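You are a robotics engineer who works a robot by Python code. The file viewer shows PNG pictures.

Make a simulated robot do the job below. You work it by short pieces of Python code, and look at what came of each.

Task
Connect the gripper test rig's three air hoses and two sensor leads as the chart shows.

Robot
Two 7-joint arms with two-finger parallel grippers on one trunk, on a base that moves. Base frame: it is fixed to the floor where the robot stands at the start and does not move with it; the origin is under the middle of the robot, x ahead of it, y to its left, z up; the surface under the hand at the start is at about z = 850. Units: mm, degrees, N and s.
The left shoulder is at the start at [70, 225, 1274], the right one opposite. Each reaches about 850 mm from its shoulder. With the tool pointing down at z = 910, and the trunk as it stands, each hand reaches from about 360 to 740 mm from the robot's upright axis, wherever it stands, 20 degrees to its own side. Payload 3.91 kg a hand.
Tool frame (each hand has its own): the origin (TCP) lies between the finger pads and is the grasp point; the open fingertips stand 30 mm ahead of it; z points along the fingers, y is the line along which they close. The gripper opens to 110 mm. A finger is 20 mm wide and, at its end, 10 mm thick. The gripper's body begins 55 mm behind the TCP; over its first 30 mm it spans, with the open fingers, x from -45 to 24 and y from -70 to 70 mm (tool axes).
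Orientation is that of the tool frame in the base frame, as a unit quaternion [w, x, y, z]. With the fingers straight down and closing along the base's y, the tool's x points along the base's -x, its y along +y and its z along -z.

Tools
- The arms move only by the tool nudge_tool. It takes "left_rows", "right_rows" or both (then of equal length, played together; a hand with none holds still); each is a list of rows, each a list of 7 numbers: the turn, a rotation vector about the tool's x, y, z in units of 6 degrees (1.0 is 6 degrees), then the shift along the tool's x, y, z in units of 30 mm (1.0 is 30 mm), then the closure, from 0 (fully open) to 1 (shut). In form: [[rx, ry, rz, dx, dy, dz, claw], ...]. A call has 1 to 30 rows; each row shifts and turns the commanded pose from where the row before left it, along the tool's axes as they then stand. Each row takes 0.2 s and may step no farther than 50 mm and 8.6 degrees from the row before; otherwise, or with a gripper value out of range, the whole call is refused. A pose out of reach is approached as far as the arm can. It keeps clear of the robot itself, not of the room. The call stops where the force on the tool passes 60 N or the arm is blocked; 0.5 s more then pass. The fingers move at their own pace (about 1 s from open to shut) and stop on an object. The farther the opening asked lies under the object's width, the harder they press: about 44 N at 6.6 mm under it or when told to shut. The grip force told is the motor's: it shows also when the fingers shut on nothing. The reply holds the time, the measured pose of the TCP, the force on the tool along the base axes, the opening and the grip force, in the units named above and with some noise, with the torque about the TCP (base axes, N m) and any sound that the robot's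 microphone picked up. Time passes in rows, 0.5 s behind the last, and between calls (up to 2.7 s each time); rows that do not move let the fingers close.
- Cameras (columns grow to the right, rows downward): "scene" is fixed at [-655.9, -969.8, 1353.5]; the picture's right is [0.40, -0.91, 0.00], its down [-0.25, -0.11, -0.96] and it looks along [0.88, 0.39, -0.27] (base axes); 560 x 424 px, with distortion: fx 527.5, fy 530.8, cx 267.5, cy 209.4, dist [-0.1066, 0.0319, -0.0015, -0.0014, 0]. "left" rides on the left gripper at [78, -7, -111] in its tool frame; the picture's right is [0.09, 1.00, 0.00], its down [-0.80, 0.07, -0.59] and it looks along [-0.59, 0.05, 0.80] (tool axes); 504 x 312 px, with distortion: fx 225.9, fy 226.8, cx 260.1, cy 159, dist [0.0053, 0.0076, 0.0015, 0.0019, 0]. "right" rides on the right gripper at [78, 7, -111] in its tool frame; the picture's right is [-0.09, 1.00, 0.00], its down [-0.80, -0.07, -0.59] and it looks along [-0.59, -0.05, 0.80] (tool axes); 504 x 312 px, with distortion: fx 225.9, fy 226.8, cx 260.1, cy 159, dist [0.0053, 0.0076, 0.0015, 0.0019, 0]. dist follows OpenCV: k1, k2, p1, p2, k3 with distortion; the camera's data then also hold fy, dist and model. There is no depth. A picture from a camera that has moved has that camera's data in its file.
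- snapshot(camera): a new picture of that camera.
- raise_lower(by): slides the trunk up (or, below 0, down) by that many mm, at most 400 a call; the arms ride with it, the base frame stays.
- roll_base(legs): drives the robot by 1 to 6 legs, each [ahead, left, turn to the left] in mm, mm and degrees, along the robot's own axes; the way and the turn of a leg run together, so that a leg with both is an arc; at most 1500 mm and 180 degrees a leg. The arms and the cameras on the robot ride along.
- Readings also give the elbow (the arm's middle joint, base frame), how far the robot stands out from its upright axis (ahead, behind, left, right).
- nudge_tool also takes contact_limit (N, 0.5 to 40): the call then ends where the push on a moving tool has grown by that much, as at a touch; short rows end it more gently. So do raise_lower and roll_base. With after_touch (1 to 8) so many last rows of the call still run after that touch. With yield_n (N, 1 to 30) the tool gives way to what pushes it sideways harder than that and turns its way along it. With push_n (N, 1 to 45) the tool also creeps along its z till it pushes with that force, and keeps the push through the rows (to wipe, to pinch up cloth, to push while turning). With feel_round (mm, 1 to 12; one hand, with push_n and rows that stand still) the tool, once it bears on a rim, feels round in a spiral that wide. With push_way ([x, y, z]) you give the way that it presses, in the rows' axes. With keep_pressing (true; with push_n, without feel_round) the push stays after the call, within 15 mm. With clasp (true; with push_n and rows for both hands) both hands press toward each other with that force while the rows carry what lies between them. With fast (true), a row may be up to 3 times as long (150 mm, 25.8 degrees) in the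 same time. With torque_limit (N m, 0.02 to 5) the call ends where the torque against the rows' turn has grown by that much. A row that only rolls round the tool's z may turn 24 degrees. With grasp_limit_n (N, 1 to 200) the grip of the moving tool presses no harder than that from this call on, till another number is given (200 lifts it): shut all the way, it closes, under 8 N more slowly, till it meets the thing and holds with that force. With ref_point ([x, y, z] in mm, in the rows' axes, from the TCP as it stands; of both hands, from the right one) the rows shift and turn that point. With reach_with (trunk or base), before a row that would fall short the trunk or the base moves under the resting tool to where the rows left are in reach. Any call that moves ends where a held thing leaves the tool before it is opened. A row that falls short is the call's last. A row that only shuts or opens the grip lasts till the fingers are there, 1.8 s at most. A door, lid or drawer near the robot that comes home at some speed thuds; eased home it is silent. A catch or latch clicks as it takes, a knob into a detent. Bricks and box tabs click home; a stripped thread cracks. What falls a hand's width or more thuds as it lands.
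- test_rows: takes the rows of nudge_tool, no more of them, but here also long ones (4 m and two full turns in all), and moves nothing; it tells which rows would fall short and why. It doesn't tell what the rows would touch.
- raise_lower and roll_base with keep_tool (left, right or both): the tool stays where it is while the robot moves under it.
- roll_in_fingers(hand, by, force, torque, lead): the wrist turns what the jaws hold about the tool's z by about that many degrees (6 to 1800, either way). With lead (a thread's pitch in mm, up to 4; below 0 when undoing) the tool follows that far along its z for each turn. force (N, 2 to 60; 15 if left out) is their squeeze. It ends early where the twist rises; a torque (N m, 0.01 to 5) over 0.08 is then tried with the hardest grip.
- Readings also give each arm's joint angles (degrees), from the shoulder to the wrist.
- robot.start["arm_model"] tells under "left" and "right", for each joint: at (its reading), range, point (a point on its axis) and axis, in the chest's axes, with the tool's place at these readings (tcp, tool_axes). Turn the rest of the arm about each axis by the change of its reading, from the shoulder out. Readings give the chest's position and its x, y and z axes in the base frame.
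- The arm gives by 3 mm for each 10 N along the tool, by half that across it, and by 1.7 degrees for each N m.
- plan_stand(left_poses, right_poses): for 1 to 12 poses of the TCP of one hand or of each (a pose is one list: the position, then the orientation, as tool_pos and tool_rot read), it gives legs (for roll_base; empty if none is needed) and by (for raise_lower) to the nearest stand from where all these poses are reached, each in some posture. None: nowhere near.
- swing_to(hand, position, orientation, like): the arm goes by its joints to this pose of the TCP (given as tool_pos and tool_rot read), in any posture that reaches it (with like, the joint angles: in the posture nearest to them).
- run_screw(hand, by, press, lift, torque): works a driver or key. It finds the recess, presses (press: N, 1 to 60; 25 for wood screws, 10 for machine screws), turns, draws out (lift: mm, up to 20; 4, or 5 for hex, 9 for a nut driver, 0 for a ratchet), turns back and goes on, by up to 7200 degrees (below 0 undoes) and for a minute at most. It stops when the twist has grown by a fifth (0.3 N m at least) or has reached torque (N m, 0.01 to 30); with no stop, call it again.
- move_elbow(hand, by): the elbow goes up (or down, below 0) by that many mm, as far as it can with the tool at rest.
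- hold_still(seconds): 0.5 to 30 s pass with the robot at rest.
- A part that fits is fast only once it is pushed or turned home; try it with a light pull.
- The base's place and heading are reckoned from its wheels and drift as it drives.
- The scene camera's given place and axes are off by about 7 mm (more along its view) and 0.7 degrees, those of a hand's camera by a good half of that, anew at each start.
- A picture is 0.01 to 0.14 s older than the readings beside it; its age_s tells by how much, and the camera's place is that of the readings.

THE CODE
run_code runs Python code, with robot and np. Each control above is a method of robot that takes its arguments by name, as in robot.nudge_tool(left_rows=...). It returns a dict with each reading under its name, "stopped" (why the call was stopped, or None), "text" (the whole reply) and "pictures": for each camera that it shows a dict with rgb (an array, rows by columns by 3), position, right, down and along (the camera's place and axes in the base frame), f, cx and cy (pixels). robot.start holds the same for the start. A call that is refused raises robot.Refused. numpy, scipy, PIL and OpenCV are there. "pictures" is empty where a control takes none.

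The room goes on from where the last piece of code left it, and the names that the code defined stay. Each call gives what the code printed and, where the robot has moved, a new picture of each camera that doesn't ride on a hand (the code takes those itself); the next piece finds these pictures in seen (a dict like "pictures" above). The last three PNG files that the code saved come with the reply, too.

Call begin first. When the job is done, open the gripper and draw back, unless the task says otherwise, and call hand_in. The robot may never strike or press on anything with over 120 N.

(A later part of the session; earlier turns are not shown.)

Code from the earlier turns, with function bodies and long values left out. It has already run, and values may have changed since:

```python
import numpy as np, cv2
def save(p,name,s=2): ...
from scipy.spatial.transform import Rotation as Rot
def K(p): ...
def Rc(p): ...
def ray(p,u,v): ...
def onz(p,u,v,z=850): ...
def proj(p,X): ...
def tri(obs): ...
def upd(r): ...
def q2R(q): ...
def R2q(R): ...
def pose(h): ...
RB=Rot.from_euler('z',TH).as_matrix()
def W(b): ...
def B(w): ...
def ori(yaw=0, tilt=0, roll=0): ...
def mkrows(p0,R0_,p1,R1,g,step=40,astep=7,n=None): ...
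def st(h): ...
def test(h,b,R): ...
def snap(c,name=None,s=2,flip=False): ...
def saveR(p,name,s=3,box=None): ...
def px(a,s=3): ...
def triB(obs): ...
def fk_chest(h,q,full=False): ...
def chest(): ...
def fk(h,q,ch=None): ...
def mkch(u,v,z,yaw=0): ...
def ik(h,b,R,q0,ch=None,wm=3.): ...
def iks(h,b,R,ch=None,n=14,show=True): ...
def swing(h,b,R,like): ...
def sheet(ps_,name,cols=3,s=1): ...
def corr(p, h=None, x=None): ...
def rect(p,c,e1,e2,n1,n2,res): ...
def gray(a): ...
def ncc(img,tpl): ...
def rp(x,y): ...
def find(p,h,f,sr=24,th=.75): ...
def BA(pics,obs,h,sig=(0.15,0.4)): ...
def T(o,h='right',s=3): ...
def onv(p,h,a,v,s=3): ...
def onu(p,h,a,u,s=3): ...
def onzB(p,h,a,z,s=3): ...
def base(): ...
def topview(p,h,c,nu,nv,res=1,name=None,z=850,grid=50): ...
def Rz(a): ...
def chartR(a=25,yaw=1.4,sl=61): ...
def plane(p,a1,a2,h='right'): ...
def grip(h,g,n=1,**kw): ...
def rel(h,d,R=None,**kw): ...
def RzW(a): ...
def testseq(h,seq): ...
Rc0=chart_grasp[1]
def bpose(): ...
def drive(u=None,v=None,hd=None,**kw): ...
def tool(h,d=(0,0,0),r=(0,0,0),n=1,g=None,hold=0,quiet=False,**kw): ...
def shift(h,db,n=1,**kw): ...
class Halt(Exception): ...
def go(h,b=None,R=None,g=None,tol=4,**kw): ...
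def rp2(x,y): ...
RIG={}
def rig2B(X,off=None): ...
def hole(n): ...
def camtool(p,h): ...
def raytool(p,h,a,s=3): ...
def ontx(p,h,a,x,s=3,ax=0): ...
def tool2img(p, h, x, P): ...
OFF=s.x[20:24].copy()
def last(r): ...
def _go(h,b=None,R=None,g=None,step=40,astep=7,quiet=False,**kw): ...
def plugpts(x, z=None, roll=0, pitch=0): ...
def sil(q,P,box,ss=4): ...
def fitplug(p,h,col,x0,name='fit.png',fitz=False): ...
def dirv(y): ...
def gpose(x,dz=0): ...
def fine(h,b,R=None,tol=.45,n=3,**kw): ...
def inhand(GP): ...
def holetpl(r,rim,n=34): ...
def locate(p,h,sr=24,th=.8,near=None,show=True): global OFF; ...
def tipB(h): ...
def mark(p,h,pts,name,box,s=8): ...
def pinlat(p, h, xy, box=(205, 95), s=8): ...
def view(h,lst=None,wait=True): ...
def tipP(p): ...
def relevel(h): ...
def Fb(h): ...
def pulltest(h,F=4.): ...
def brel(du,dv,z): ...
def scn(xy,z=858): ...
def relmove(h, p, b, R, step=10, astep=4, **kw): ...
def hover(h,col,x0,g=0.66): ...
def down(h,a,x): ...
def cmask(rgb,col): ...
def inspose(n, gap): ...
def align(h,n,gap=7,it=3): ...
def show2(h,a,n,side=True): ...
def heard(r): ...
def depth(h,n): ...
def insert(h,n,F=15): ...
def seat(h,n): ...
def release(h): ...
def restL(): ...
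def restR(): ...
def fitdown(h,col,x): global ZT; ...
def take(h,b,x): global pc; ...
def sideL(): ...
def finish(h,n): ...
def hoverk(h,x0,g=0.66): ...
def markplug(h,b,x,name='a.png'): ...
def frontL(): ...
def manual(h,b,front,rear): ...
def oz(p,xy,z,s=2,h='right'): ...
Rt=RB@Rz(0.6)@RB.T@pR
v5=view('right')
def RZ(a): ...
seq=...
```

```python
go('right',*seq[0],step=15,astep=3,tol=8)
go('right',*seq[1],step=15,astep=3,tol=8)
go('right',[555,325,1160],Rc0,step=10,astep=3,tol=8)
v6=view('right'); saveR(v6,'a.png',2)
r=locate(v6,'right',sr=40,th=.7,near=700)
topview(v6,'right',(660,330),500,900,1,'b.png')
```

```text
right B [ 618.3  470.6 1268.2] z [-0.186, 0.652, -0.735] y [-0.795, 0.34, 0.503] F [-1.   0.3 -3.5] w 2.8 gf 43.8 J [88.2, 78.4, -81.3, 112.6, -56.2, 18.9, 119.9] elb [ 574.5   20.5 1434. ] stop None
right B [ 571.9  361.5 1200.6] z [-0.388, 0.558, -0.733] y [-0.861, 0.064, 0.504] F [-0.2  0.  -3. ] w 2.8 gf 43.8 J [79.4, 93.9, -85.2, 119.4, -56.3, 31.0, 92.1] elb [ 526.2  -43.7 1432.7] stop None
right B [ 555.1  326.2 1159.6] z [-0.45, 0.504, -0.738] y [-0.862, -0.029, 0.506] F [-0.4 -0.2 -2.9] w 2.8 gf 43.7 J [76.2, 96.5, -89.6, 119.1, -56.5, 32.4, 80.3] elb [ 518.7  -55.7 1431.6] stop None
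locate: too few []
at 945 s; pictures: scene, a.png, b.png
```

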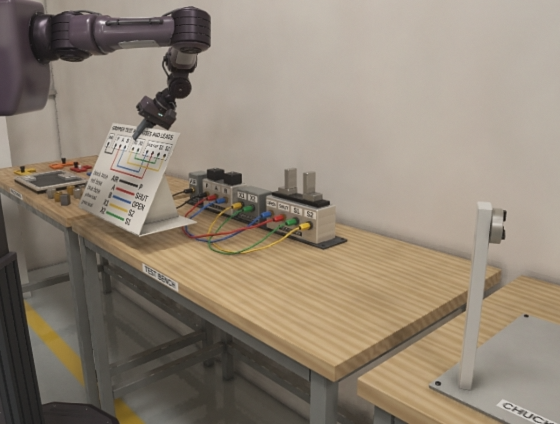

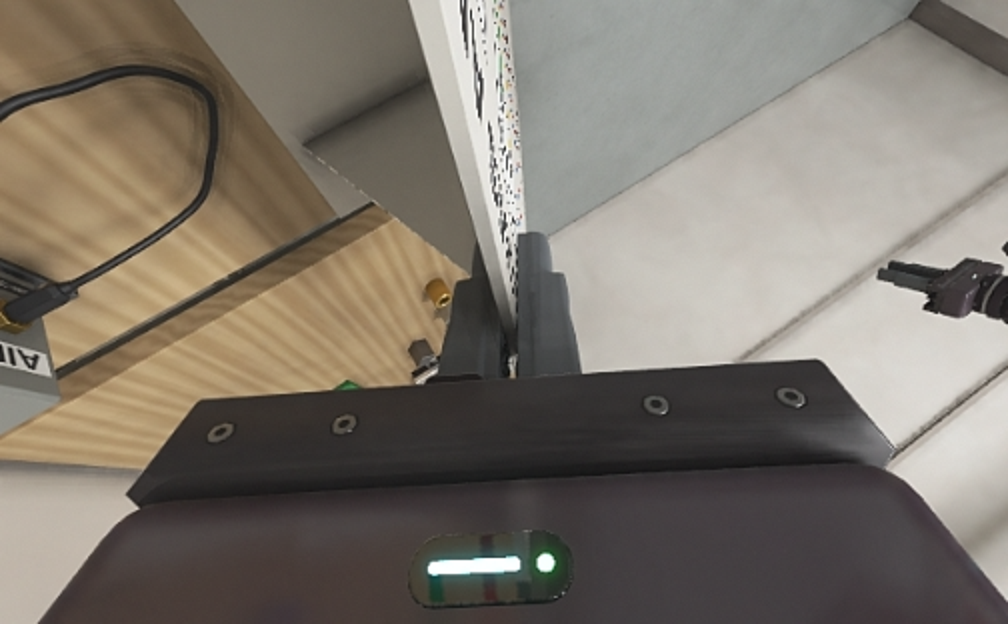

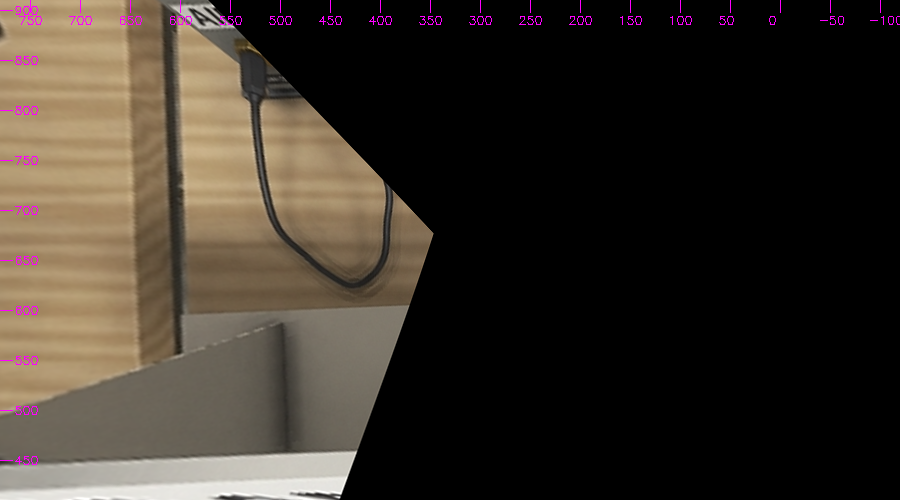

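```python
st('left')
wp=[(brel(340,420,1240),ori(46,35)),(brel(480,220,1230),ori(5,35)),(np.array([520,770,1200]),ori(-30,28)),(np.array([620,720,1170]),ori(-60,22))]
print([w_[0] for w_ in wp])
testseq('left',wp)
```

```text
left B [-164.1  919.7 1239.4] z [0.087, 0.569, -0.818] y [-0.987, 0.158, 0.005] F [-0.4  0.9  0. ] w 21.9 gf 0.0 J [87.7, 131.0, -83.6, 114.7, -60.1, -7.9, 106.9] elb [-311.9  514.5 1439.7] stop None
[array([  35.1,  808.7, 1240. ]), array([ 276.2,  770.4, 1230. ]), array([ 520,  770, 1200]), array([ 620,  720, 1170])]
17 left hand would fall short: row 17 (row 17: joint 3 at its end (1 is at the shoulder); short by 26.0 mm and 7.0 degrees; no clear posture reaches the last pose from here; it does with the base 100.0 mm ahead and 0.0 to the left; it does with the tool turned by [3.0, -28.0, 11.0] degrees about the base axes; with reach_with the robot looks for a place from which the rows are in reach)
at 945 s; pictures: scene
```

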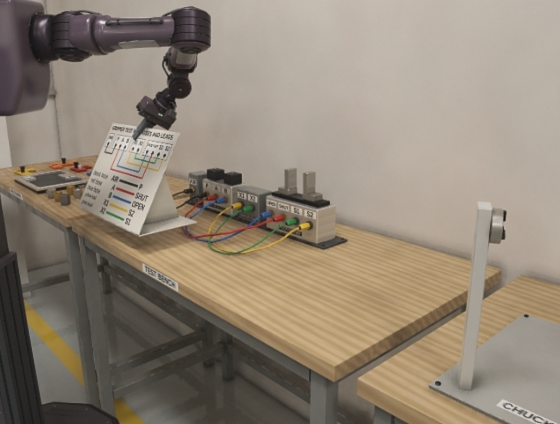

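```python
wp=wp[:3]+[(np.array([570,730,1170]),ori(-45,26))]
testseq('left',wp)
for b_,R in wp: go('left',b_,R,g=0.0,tol=15,step=30)
l1=view('left'); saveR(l1,'a.png',2)
r=locate(l1,'left',sr=40,th=.7,near=800)
topview(l1,'left',(660,330),500,900,1,'b.png')
```

```text
16 every row is in reach
left B [  35.1  808.8 1240.6] z [0.398, 0.412, -0.82] y [-0.718, 0.696, 0.001] F [-0.3 -0.1  0.2] w 109.7 gf 0.0 J [89.4, 125.7, -82.1, 140.6, -60.5, -3.3, 105.1] elb [-308.5  540.1 1430.5] stop None
left B [ 277.1  771.5 1227.9] z [0.569, 0.051, -0.821] y [-0.089, 0.996, 0.001] F [ 1.2 -0.4 -0.2] w 109.7 gf 0.1 J [86.0, 77.2, -81.7, 123.3, -59.3, -1.5, 94.8] elb [-163.4  737.4 1426.5] stop None
left B [ 519.3  769.3 1202.5] z [0.41, -0.235, -0.881] y [0.5, 0.866, 0.001] F [ 0.2 -0.  -1. ] w 109.7 gf 0.0 J [92.4, 19.5, -92.8, 57.0, -66.2, 19.8, 56.0] elb [ 129.   741.2 1443.1] stop None
left B [ 567.8  731.3 1171.9] z [0.31, -0.311, -0.898] y [0.705, 0.71, -0.002] F [0.3 0.3 0.1] w 109.7 gf 0.1 J [92.9, -3.0, -109.2, 29.6, -65.0, 39.2, 40.9] elb [ 217.2  668.  1440.8] stop None
locate: too few [('lAIR', array([250.7, 139.3]))]
at 957 s; pictures: scene, a.png, b.png
```

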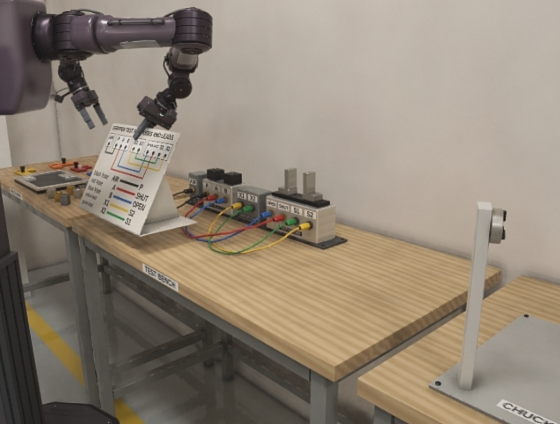

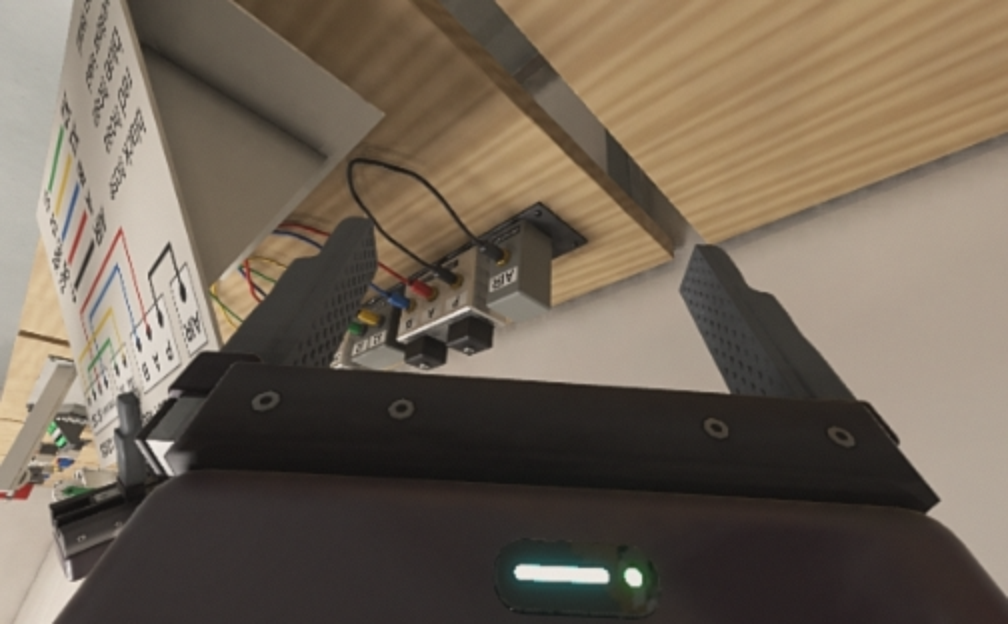

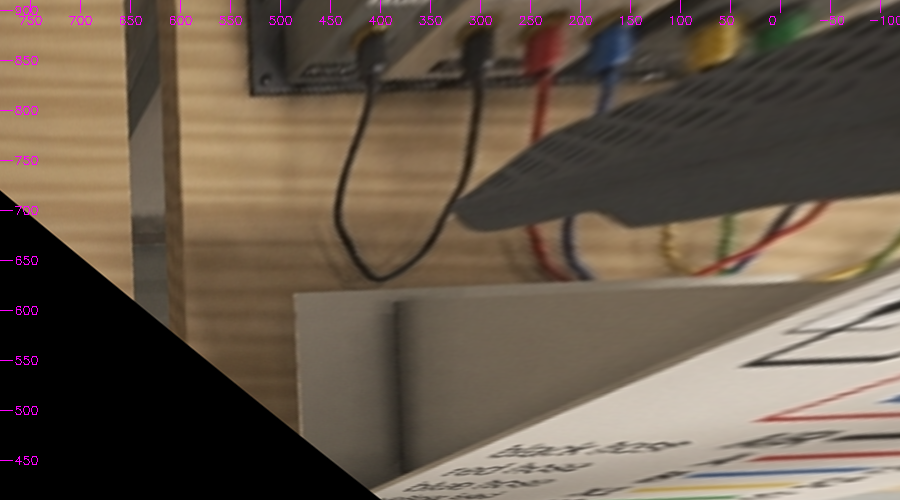

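```python
X=rig2B(RIG['lAIR'],OFF)[0]; print(X)
o,d=ray(corr(l1,'left'),250.7,139.3); t=(X[2]-o[2])/d[2]; Xn=B(o+t*d); print(Xn, Xn-X)
# plate screws
for nm,p_,h_,xy in [('l1 front',l1,'left',(539,211)),('l1 back',l1,'left',(577,239))]: print(nm,oz(p_,xy,858,2,h_))
print('AIR plug junction',oz(v6,(12,310),918,2,'right'), hole('AIR'))
s0=robot.start['pictures']['scene']
saveR(s0,'a.png',5,(70,110,290,270)); saveR(seen['scene'],'b.png',5,(70,110,290,270))
```

```text
[813.2 459.7 940.6]
[817.  471.  940.6] [ 3.8 11.3  0. ]
l1 front [821.  524.2 858. ]
l1 back [897.8 529.6 858. ]
AIR plug junction [799.3 461.2 918. ] [805.  459.6 909.6]
at 957 s; pictures: a.png, b.png
```

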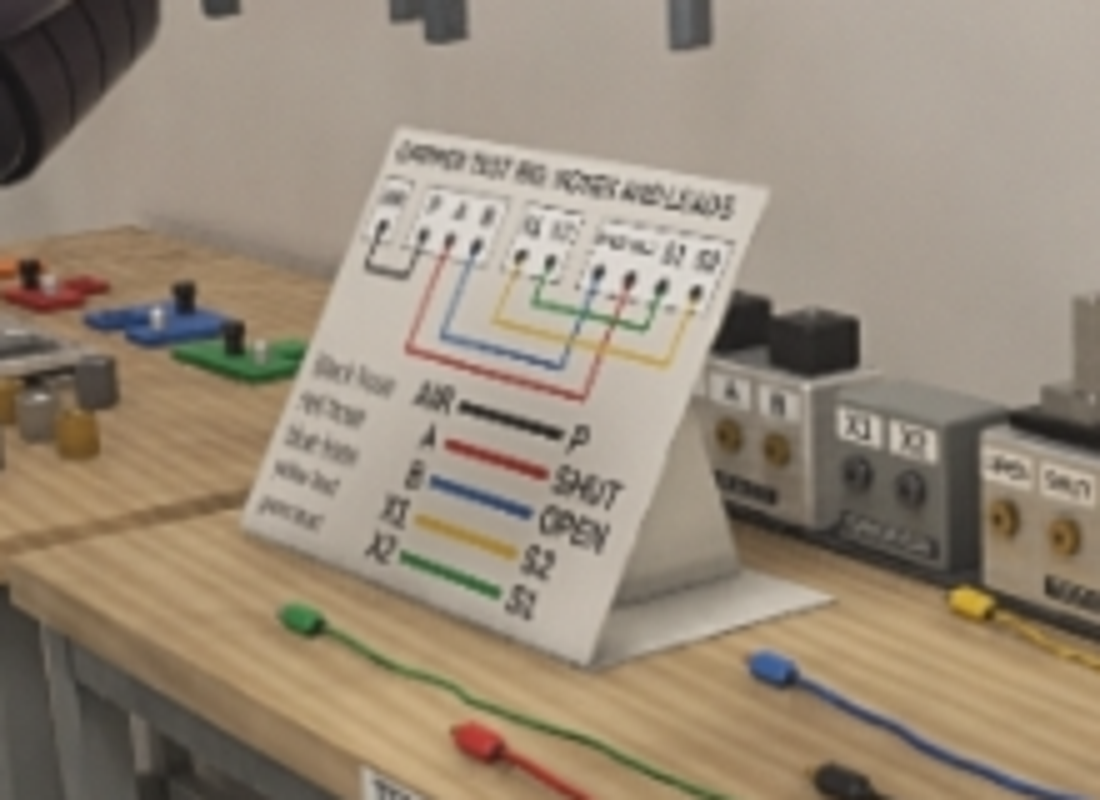

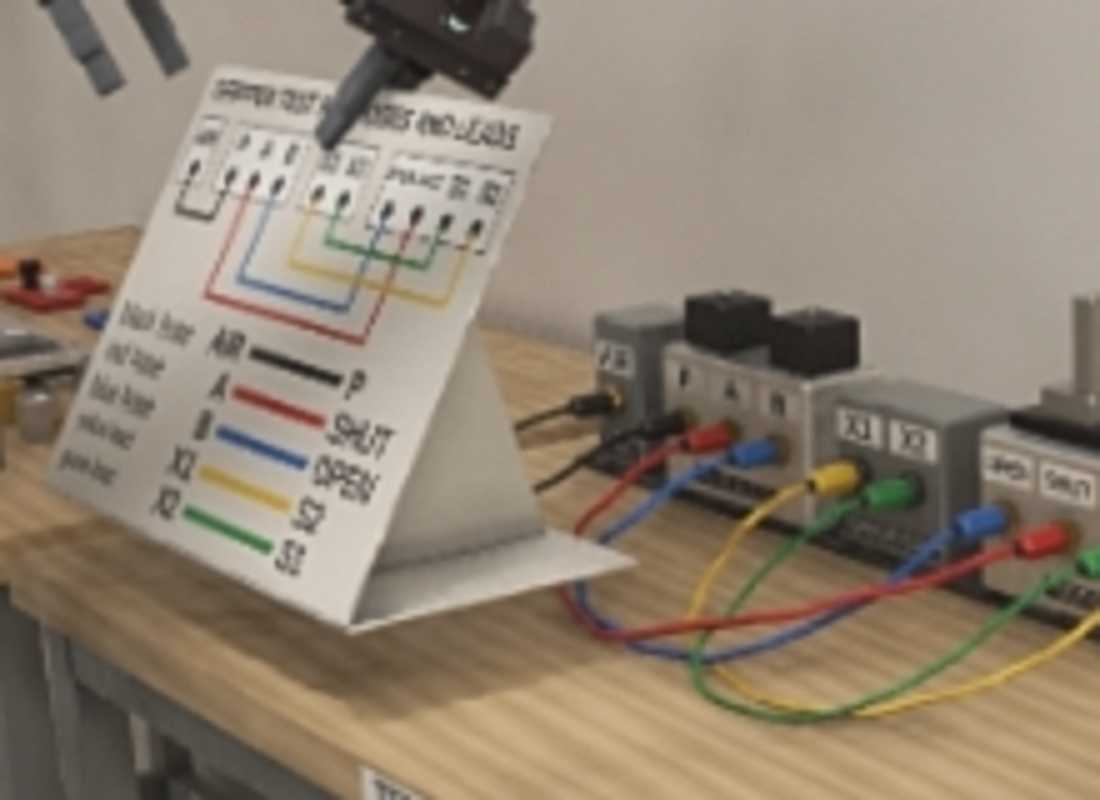

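```python
go('right',[543,325,1150],Rc0,step=8,tol=6)
go('right',[543,325,1115],Rc0,step=8,contact_limit=3.5)
upd(robot.hold_still(seconds=0.5)); print(Fb('right'))
saveR(snap('scene'),'a.png',5,(70,110,290,270))
l2=view('left'); saveR(l2,'b.png',4,(80,20,320,190))
v7=view('right'); saveR(v7,'c.png',2)
```

```text
right B [ 542.9  327.6 1150. ] z [-0.446, 0.507, -0.737] y [-0.864, -0.031, 0.502] F [-0.2  0.1 -3.3] w 2.8 gf 44.0 J [80.2, 97.3, -95.8, 122.1, -54.1, 29.8, 81.2] elb [ 515.   -59.2 1434.9] stop None
right B [ 543.7  325.7 1116.8] z [-0.451, 0.508, -0.734] y [-0.862, -0.033, 0.506] F [-1.1 -0.1 -2.8] w 2.8 gf 44.2 J [76.2, 95.0, -99.0, 119.1, -48.8, 27.8, 78.4] elb [ 523.   -48.4 1428.9] stop None
[-0.6  0.7 -3.3]
at 962 s; pictures: scene, a.png, b.png, c.png
```

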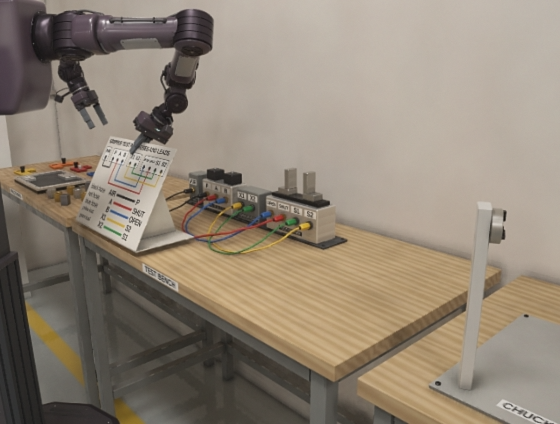

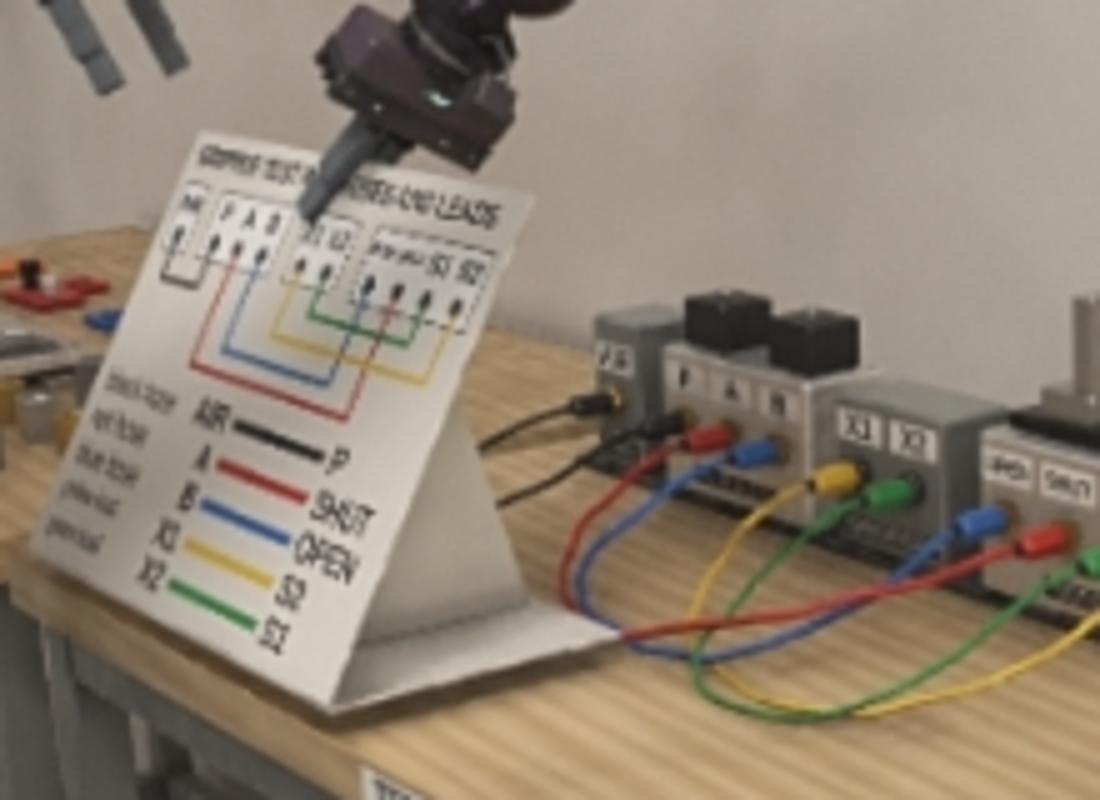

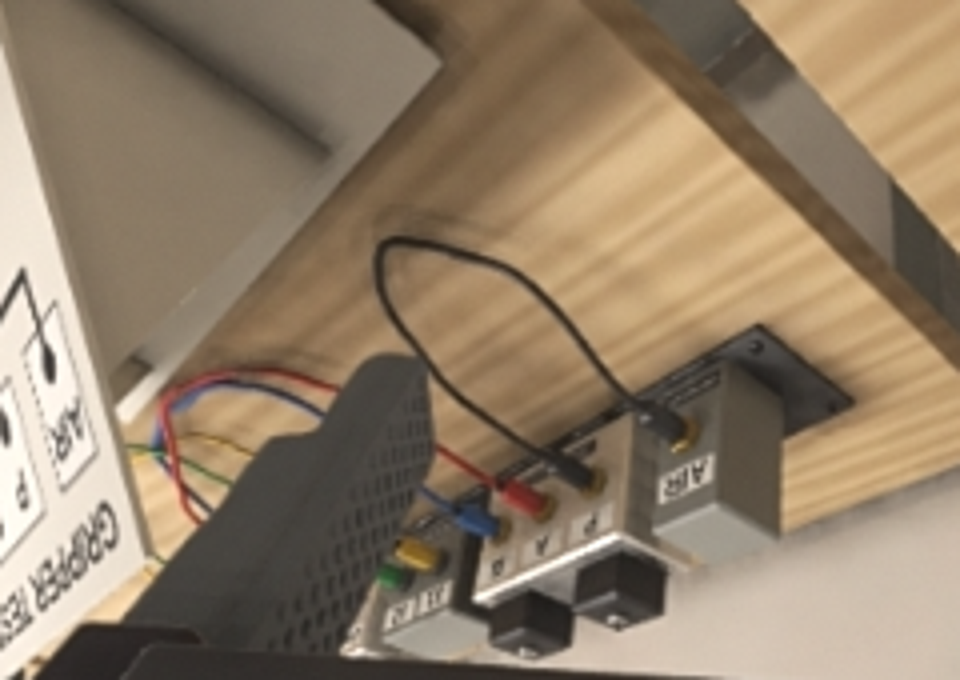

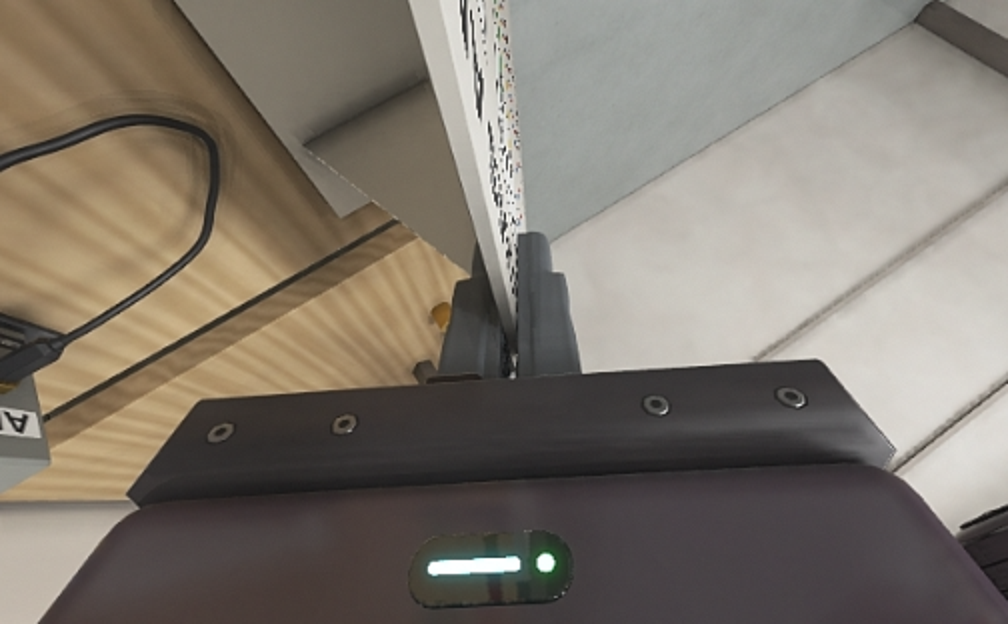

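```python
grip('left',0.9,3)
shift('right',[0,0,-6],n=4,hold=3,quiet=True); print(B(pose('right')[0]),Fb('right'))
for i in range(8):
    shift('right',[0,0,-1.5],n=1,hold=4,quiet=True); f=Fb('right'); print(B(pose('right')[0]),f)
    if f[2]>-1.0: break
saveR(snap('scene'),'a.png',5,(70,110,290,270))
l2=view('left'); saveR(l2,'b.png',4,(80,20,320,190))
```

```text
left B [ 568.2  730.4 1172.8] z [0.311, -0.317, -0.896] y [0.706, 0.708, -0.005] F [ 0.5  1.  -0.1] w 11.1 gf 0.1 J [92.9, -2.9, -109.0, 29.6, -65.0, 39.4, 40.8] elb [ 217.2  668.  1440.8] stop None
[ 542.7  324.  1108.1] [-0.  -0.2 -3.1]
[ 544.2  325.4 1109. ] [-0.3  0.3 -3.3]
[ 541.7  325.  1106.2] [ 0.9 -0.3 -2.9]
[ 543.4  324.9 1104.7] [-0.1 -1.  -2.2]
[ 542.3  323.4 1103.4] [-0.5  0.6 -2.9]
[ 542.9  323.7 1102.9] [ 0.5  0.1 -3.3]
[ 541.5  324.2 1101.2] [1.2 0.9 0.7]
at 973 s; pictures: scene, a.png, b.png
```

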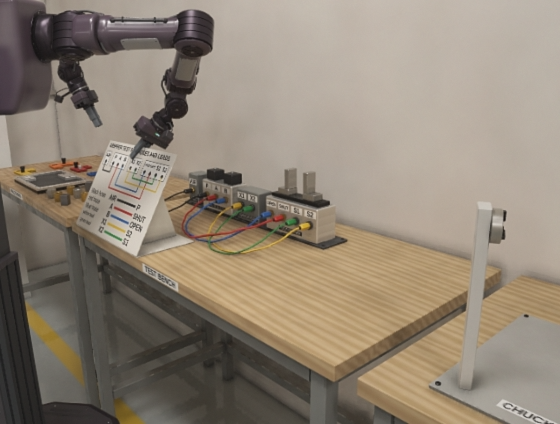

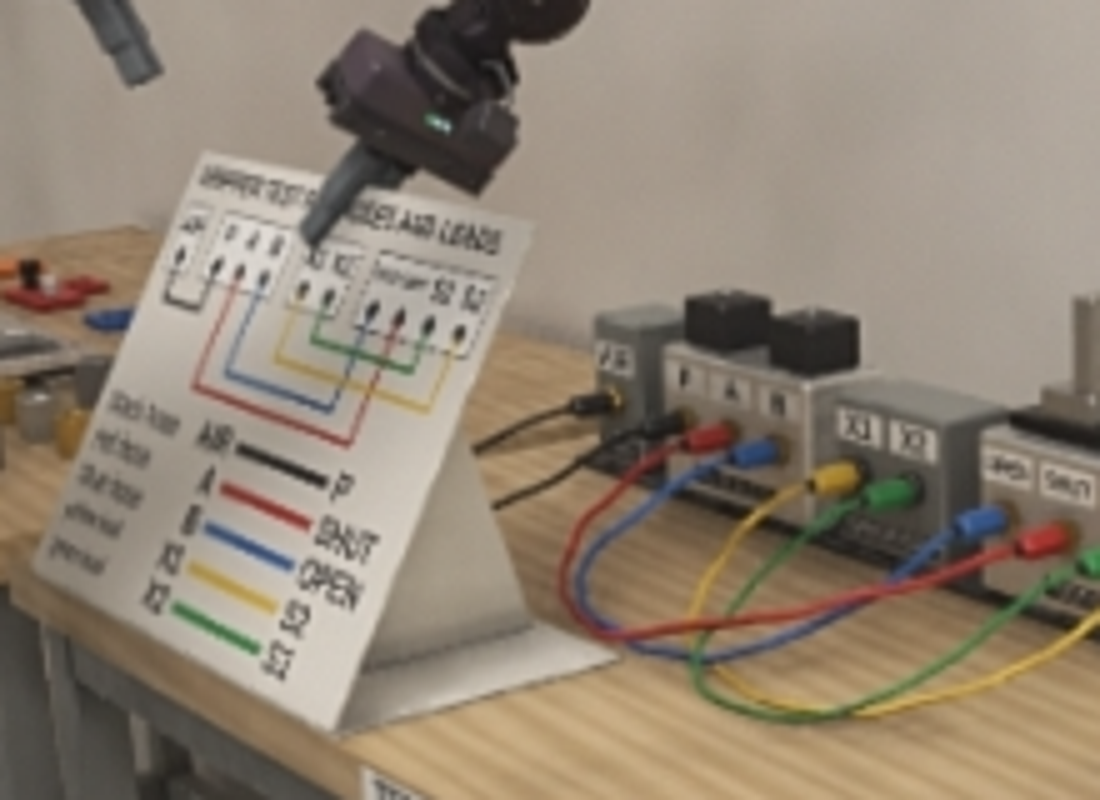

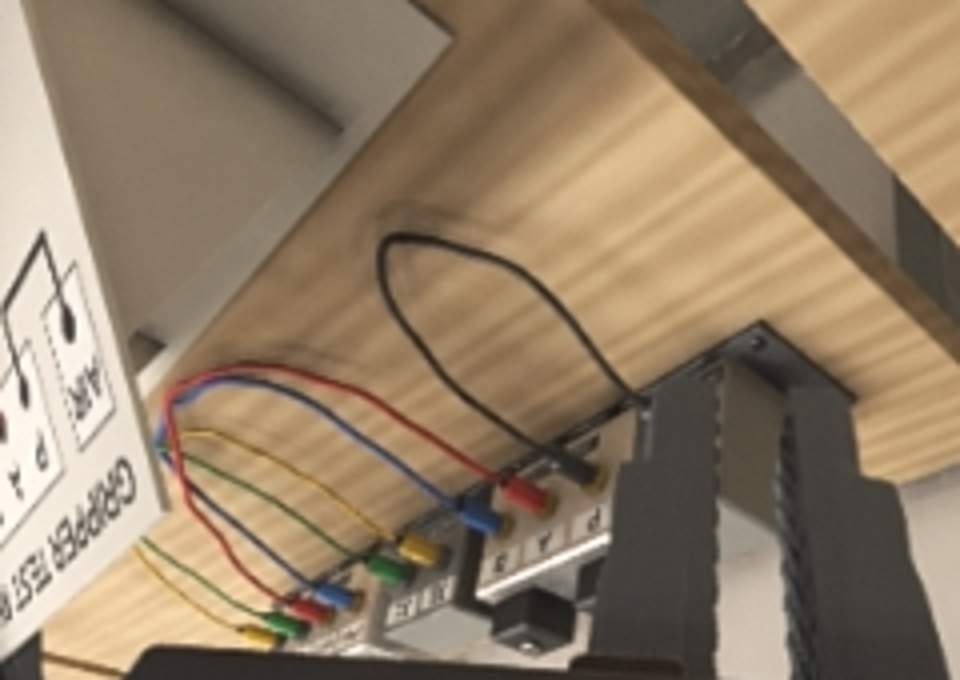

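```python
shift('right',[0,0,0.5],n=1,hold=3,quiet=True); print(B(pose('right')[0]),Fb('right'))
def slide(du,dv=0):
    r=shift('right',[du,dv,0],n=max(2,int(abs(du)/2)),hold=3,quiet=True,contact_limit=5); f=Fb('right'); print(B(pose('right')[0]),f,r['stopped'],heard(r))
    if r['stopped']: raise Halt('touch')
    if f[2]>1.5: shift('right',[0,0,0.6],n=1,hold=2,quiet=True)
    elif f[2]<-2.6: shift('right',[0,0,-0.4],n=1,hold=2,quiet=True)
def look2():
    saveR(snap('scene'),'a.png',5,(70,110,290,270))
    saveR(view('left'),'b.png',4,(80,20,320,190)); saveR(view('right',wait=False),'c.png',3,(0,0,300,220))
slide(16,8); slide(16,7); slide(15)
look2()
```

```text
[ 541.3  324.3 1101.2] [-0.5 -0.8  4.8]
[ 559.1  332.6 1101.5] [-1.3 -0.5 -1.1] None []
[ 568.7  337.4 1101.8] [-0.5 -0.  -1.2] stopped in row 6 (right hand): the force on the tool changed by as much as was asked; the commanded pose now lies on the row's line, as far along as the tool got []
Traceback (most recent call last):
  File "code144", line 10, in <module>
    slide(16,8); slide(16,7); slide(15)
                 ~~~~~^^^^^^
  File "code144", line 4, in slide
    if r['stopped']: raise Halt('touch')
                     ^^^^^^^^^^^^^^^^^^^
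Halt: touch
at 978 s; pictures: scene
```

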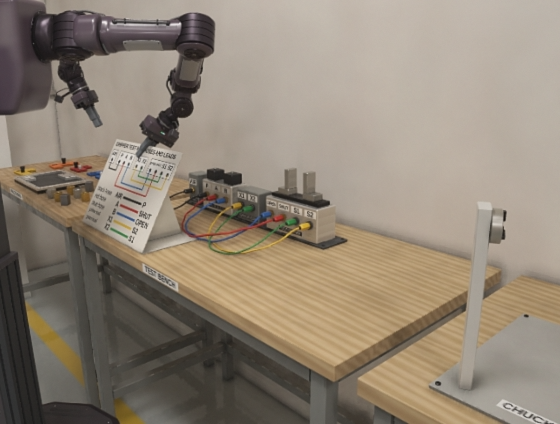

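```python
look2(); print(Fb('right'))
```

```text
[ 0.7  0.6 -1. ]
at 978 s; pictures: scene, a.png, b.png, c.png
```

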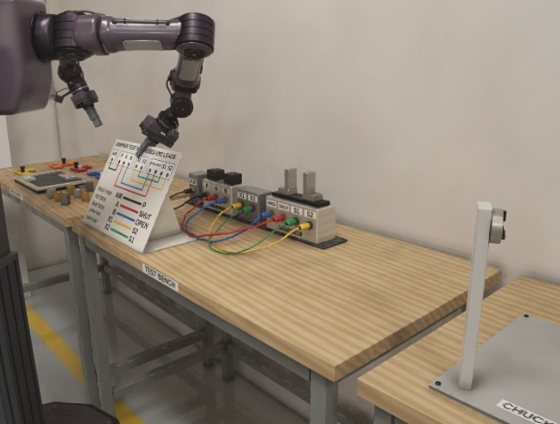

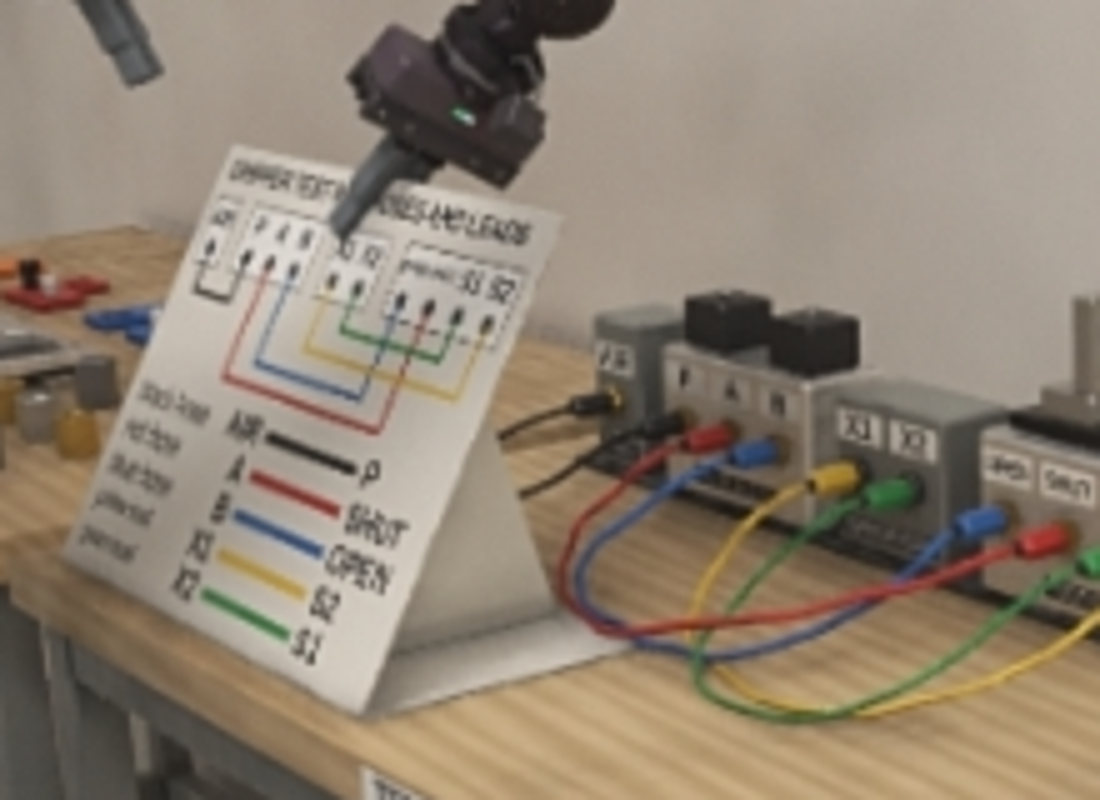

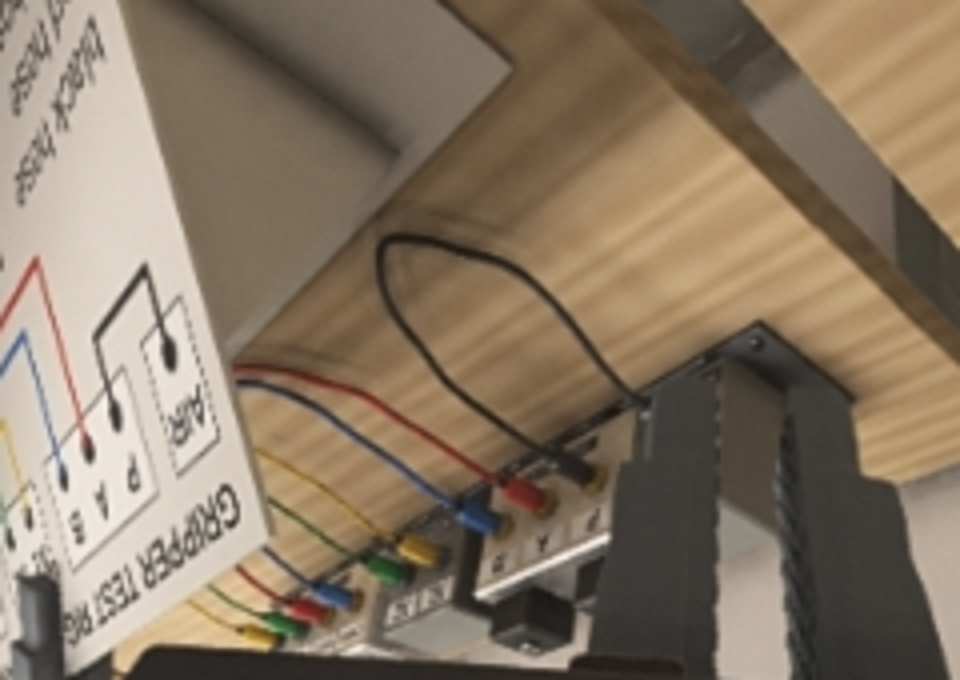

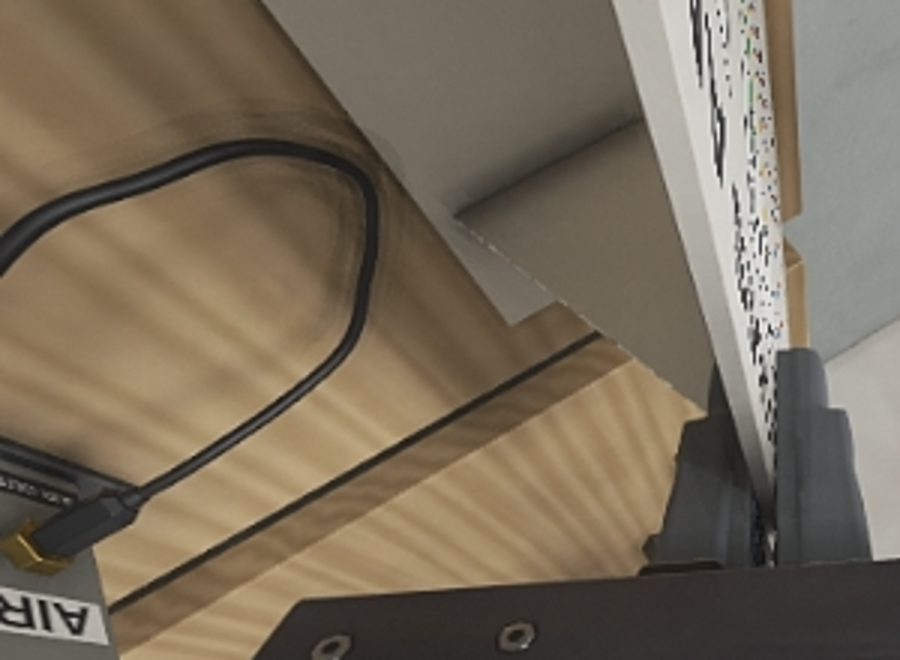

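```python
def slide(du,dv=0):
    r=shift('right',[du,dv,0],n=max(2,int(abs(du)/2)),hold=3,quiet=True,contact_limit=9); f=Fb('right'); print(B(pose('right')[0]),f,r['stopped'],heard(r))
    if r['stopped']: return False
    if f[2]>1.5: shift('right',[0,0,0.6],n=1,hold=2,quiet=True)
    elif f[2]<-2.8: shift('right',[0,0,-0.3],n=1,hold=2,quiet=True)
    return True
slide(15,2) and slide(15)
look2()
```

```text
[ 581.5  338.4 1101.3] [-1.5  0.6 -0.6] None []
[ 597.6  337.4 1101.6] [-0.9 -0.5 -1. ] None []
at 983 s; pictures: scene, a.png, b.png, c.png
```

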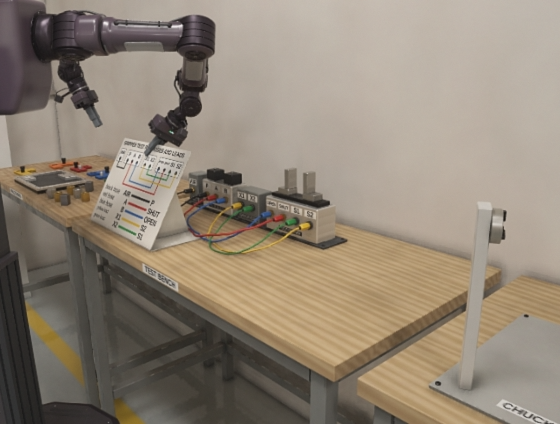

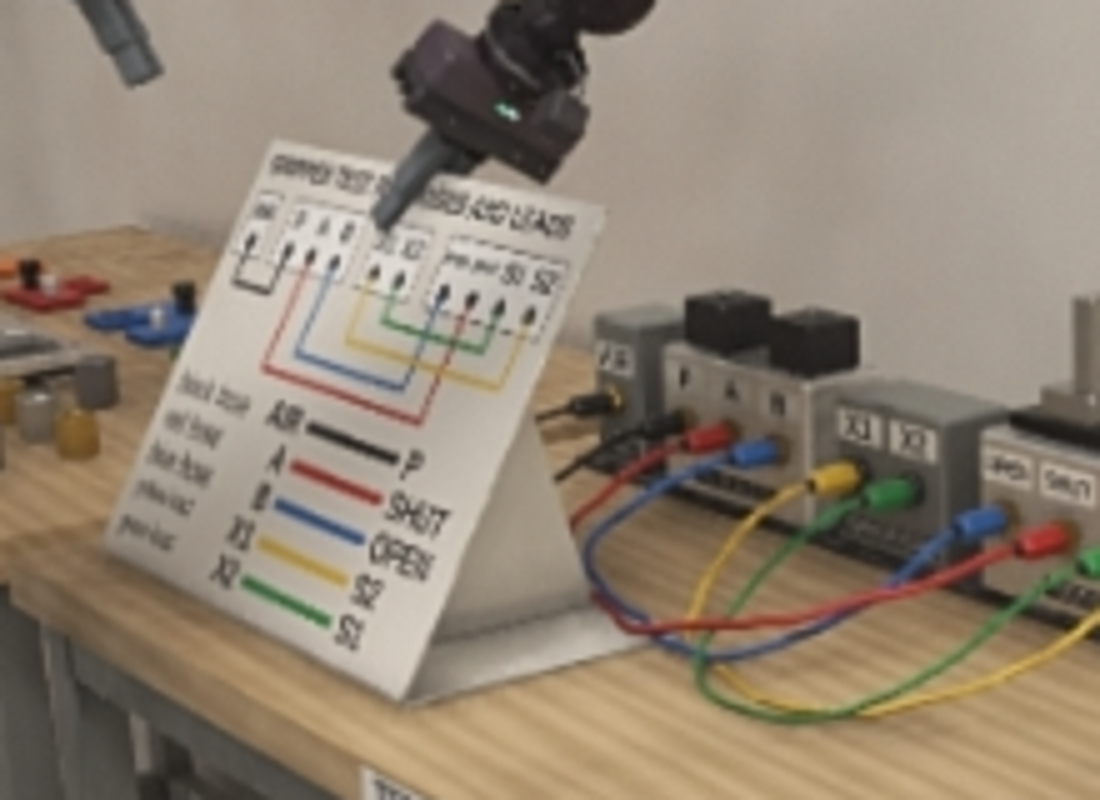

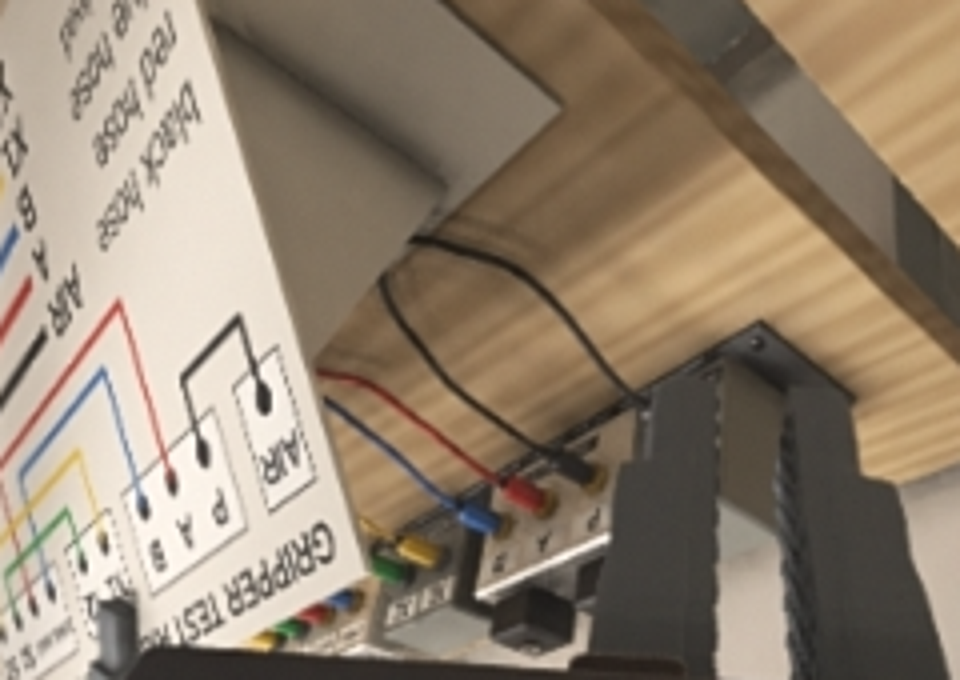

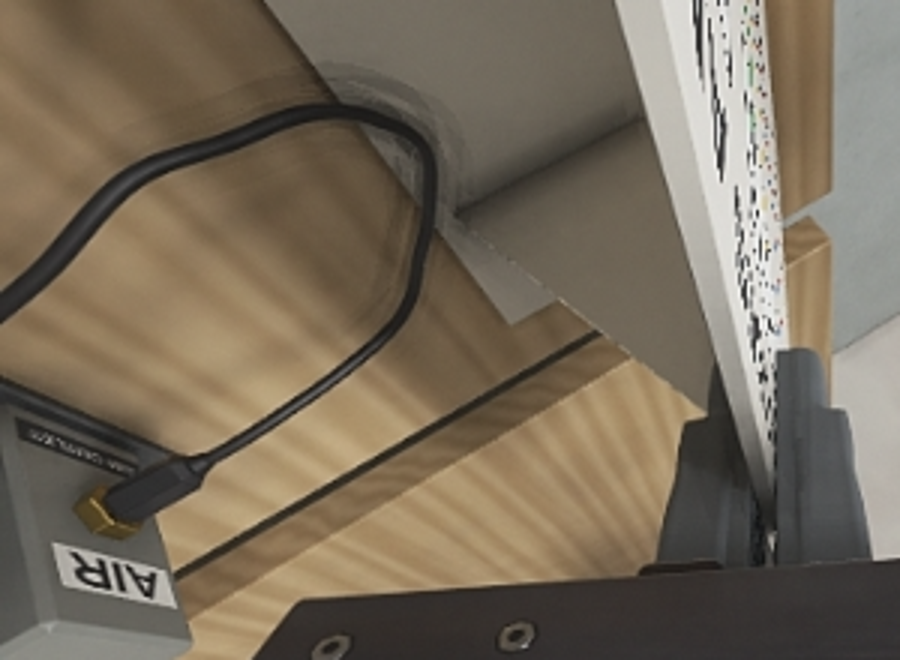

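```python
slide(15,1) and slide(15,1)
look2()
```

```text
[ 612.5  338.4 1102. ] [-0.9  0.3 -2.1] None []
[ 626.5  339.8 1102. ] [-2.3 -0.3 -0.9] None []
at 988 s; pictures: scene, a.png, b.png, c.png
```

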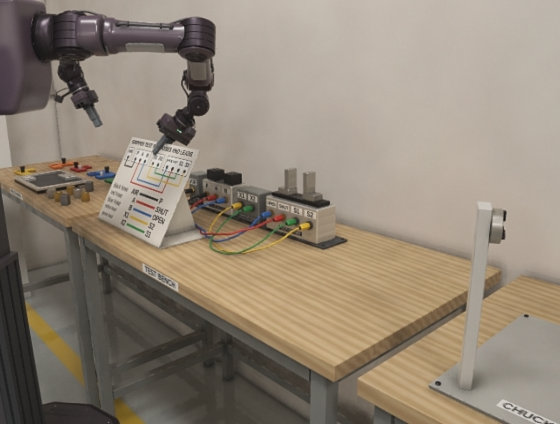

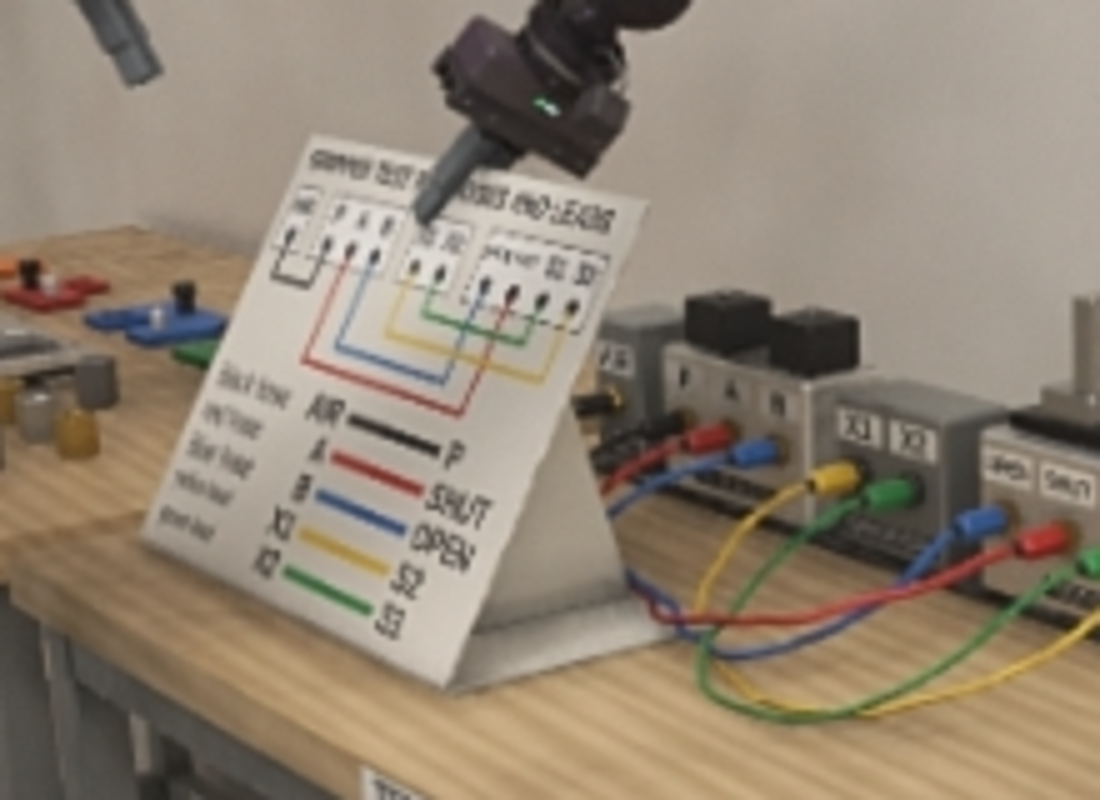

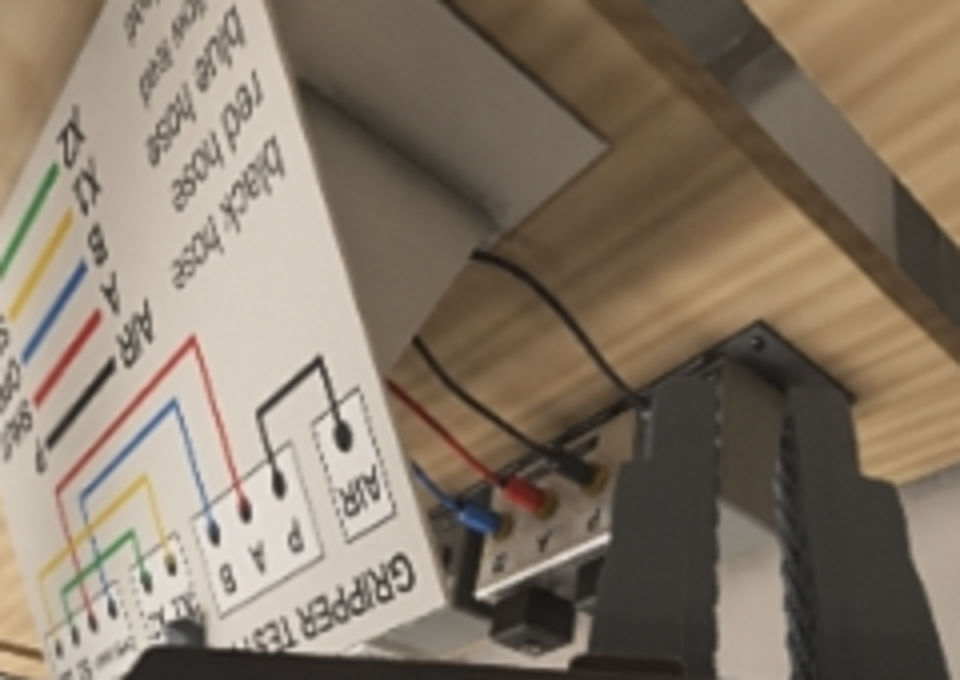

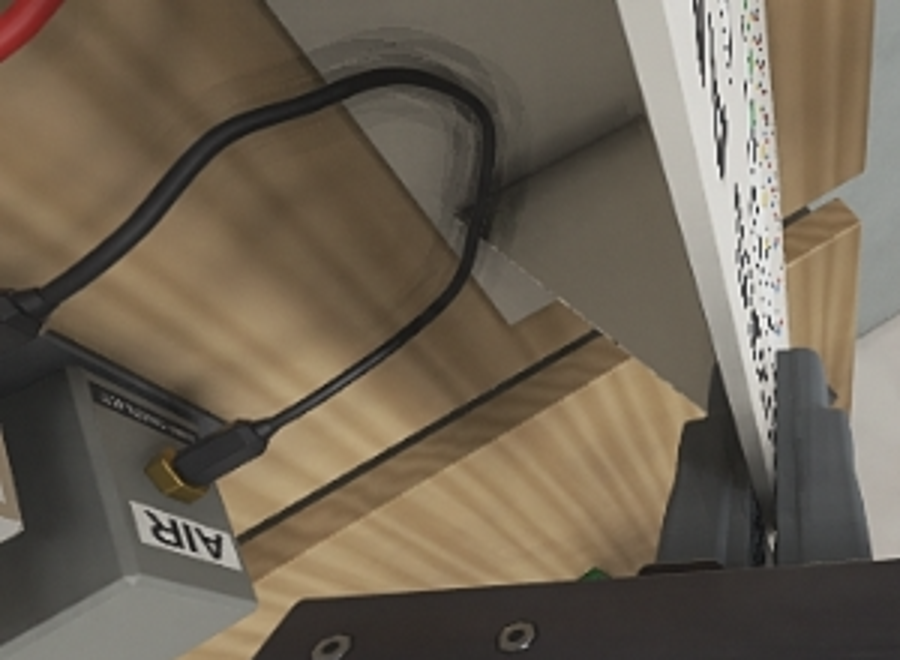

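```python
slide(13) and slide(13)
look2()
```

```text
[ 641.   339.8 1101.3] [-1.6 -0.3 -0.9] None []
[ 654.4  338.7 1101.5] [-2.6 -1.1 -0.7] None []
at 993 s; pictures: scene, a.png, b.png, c.png
```

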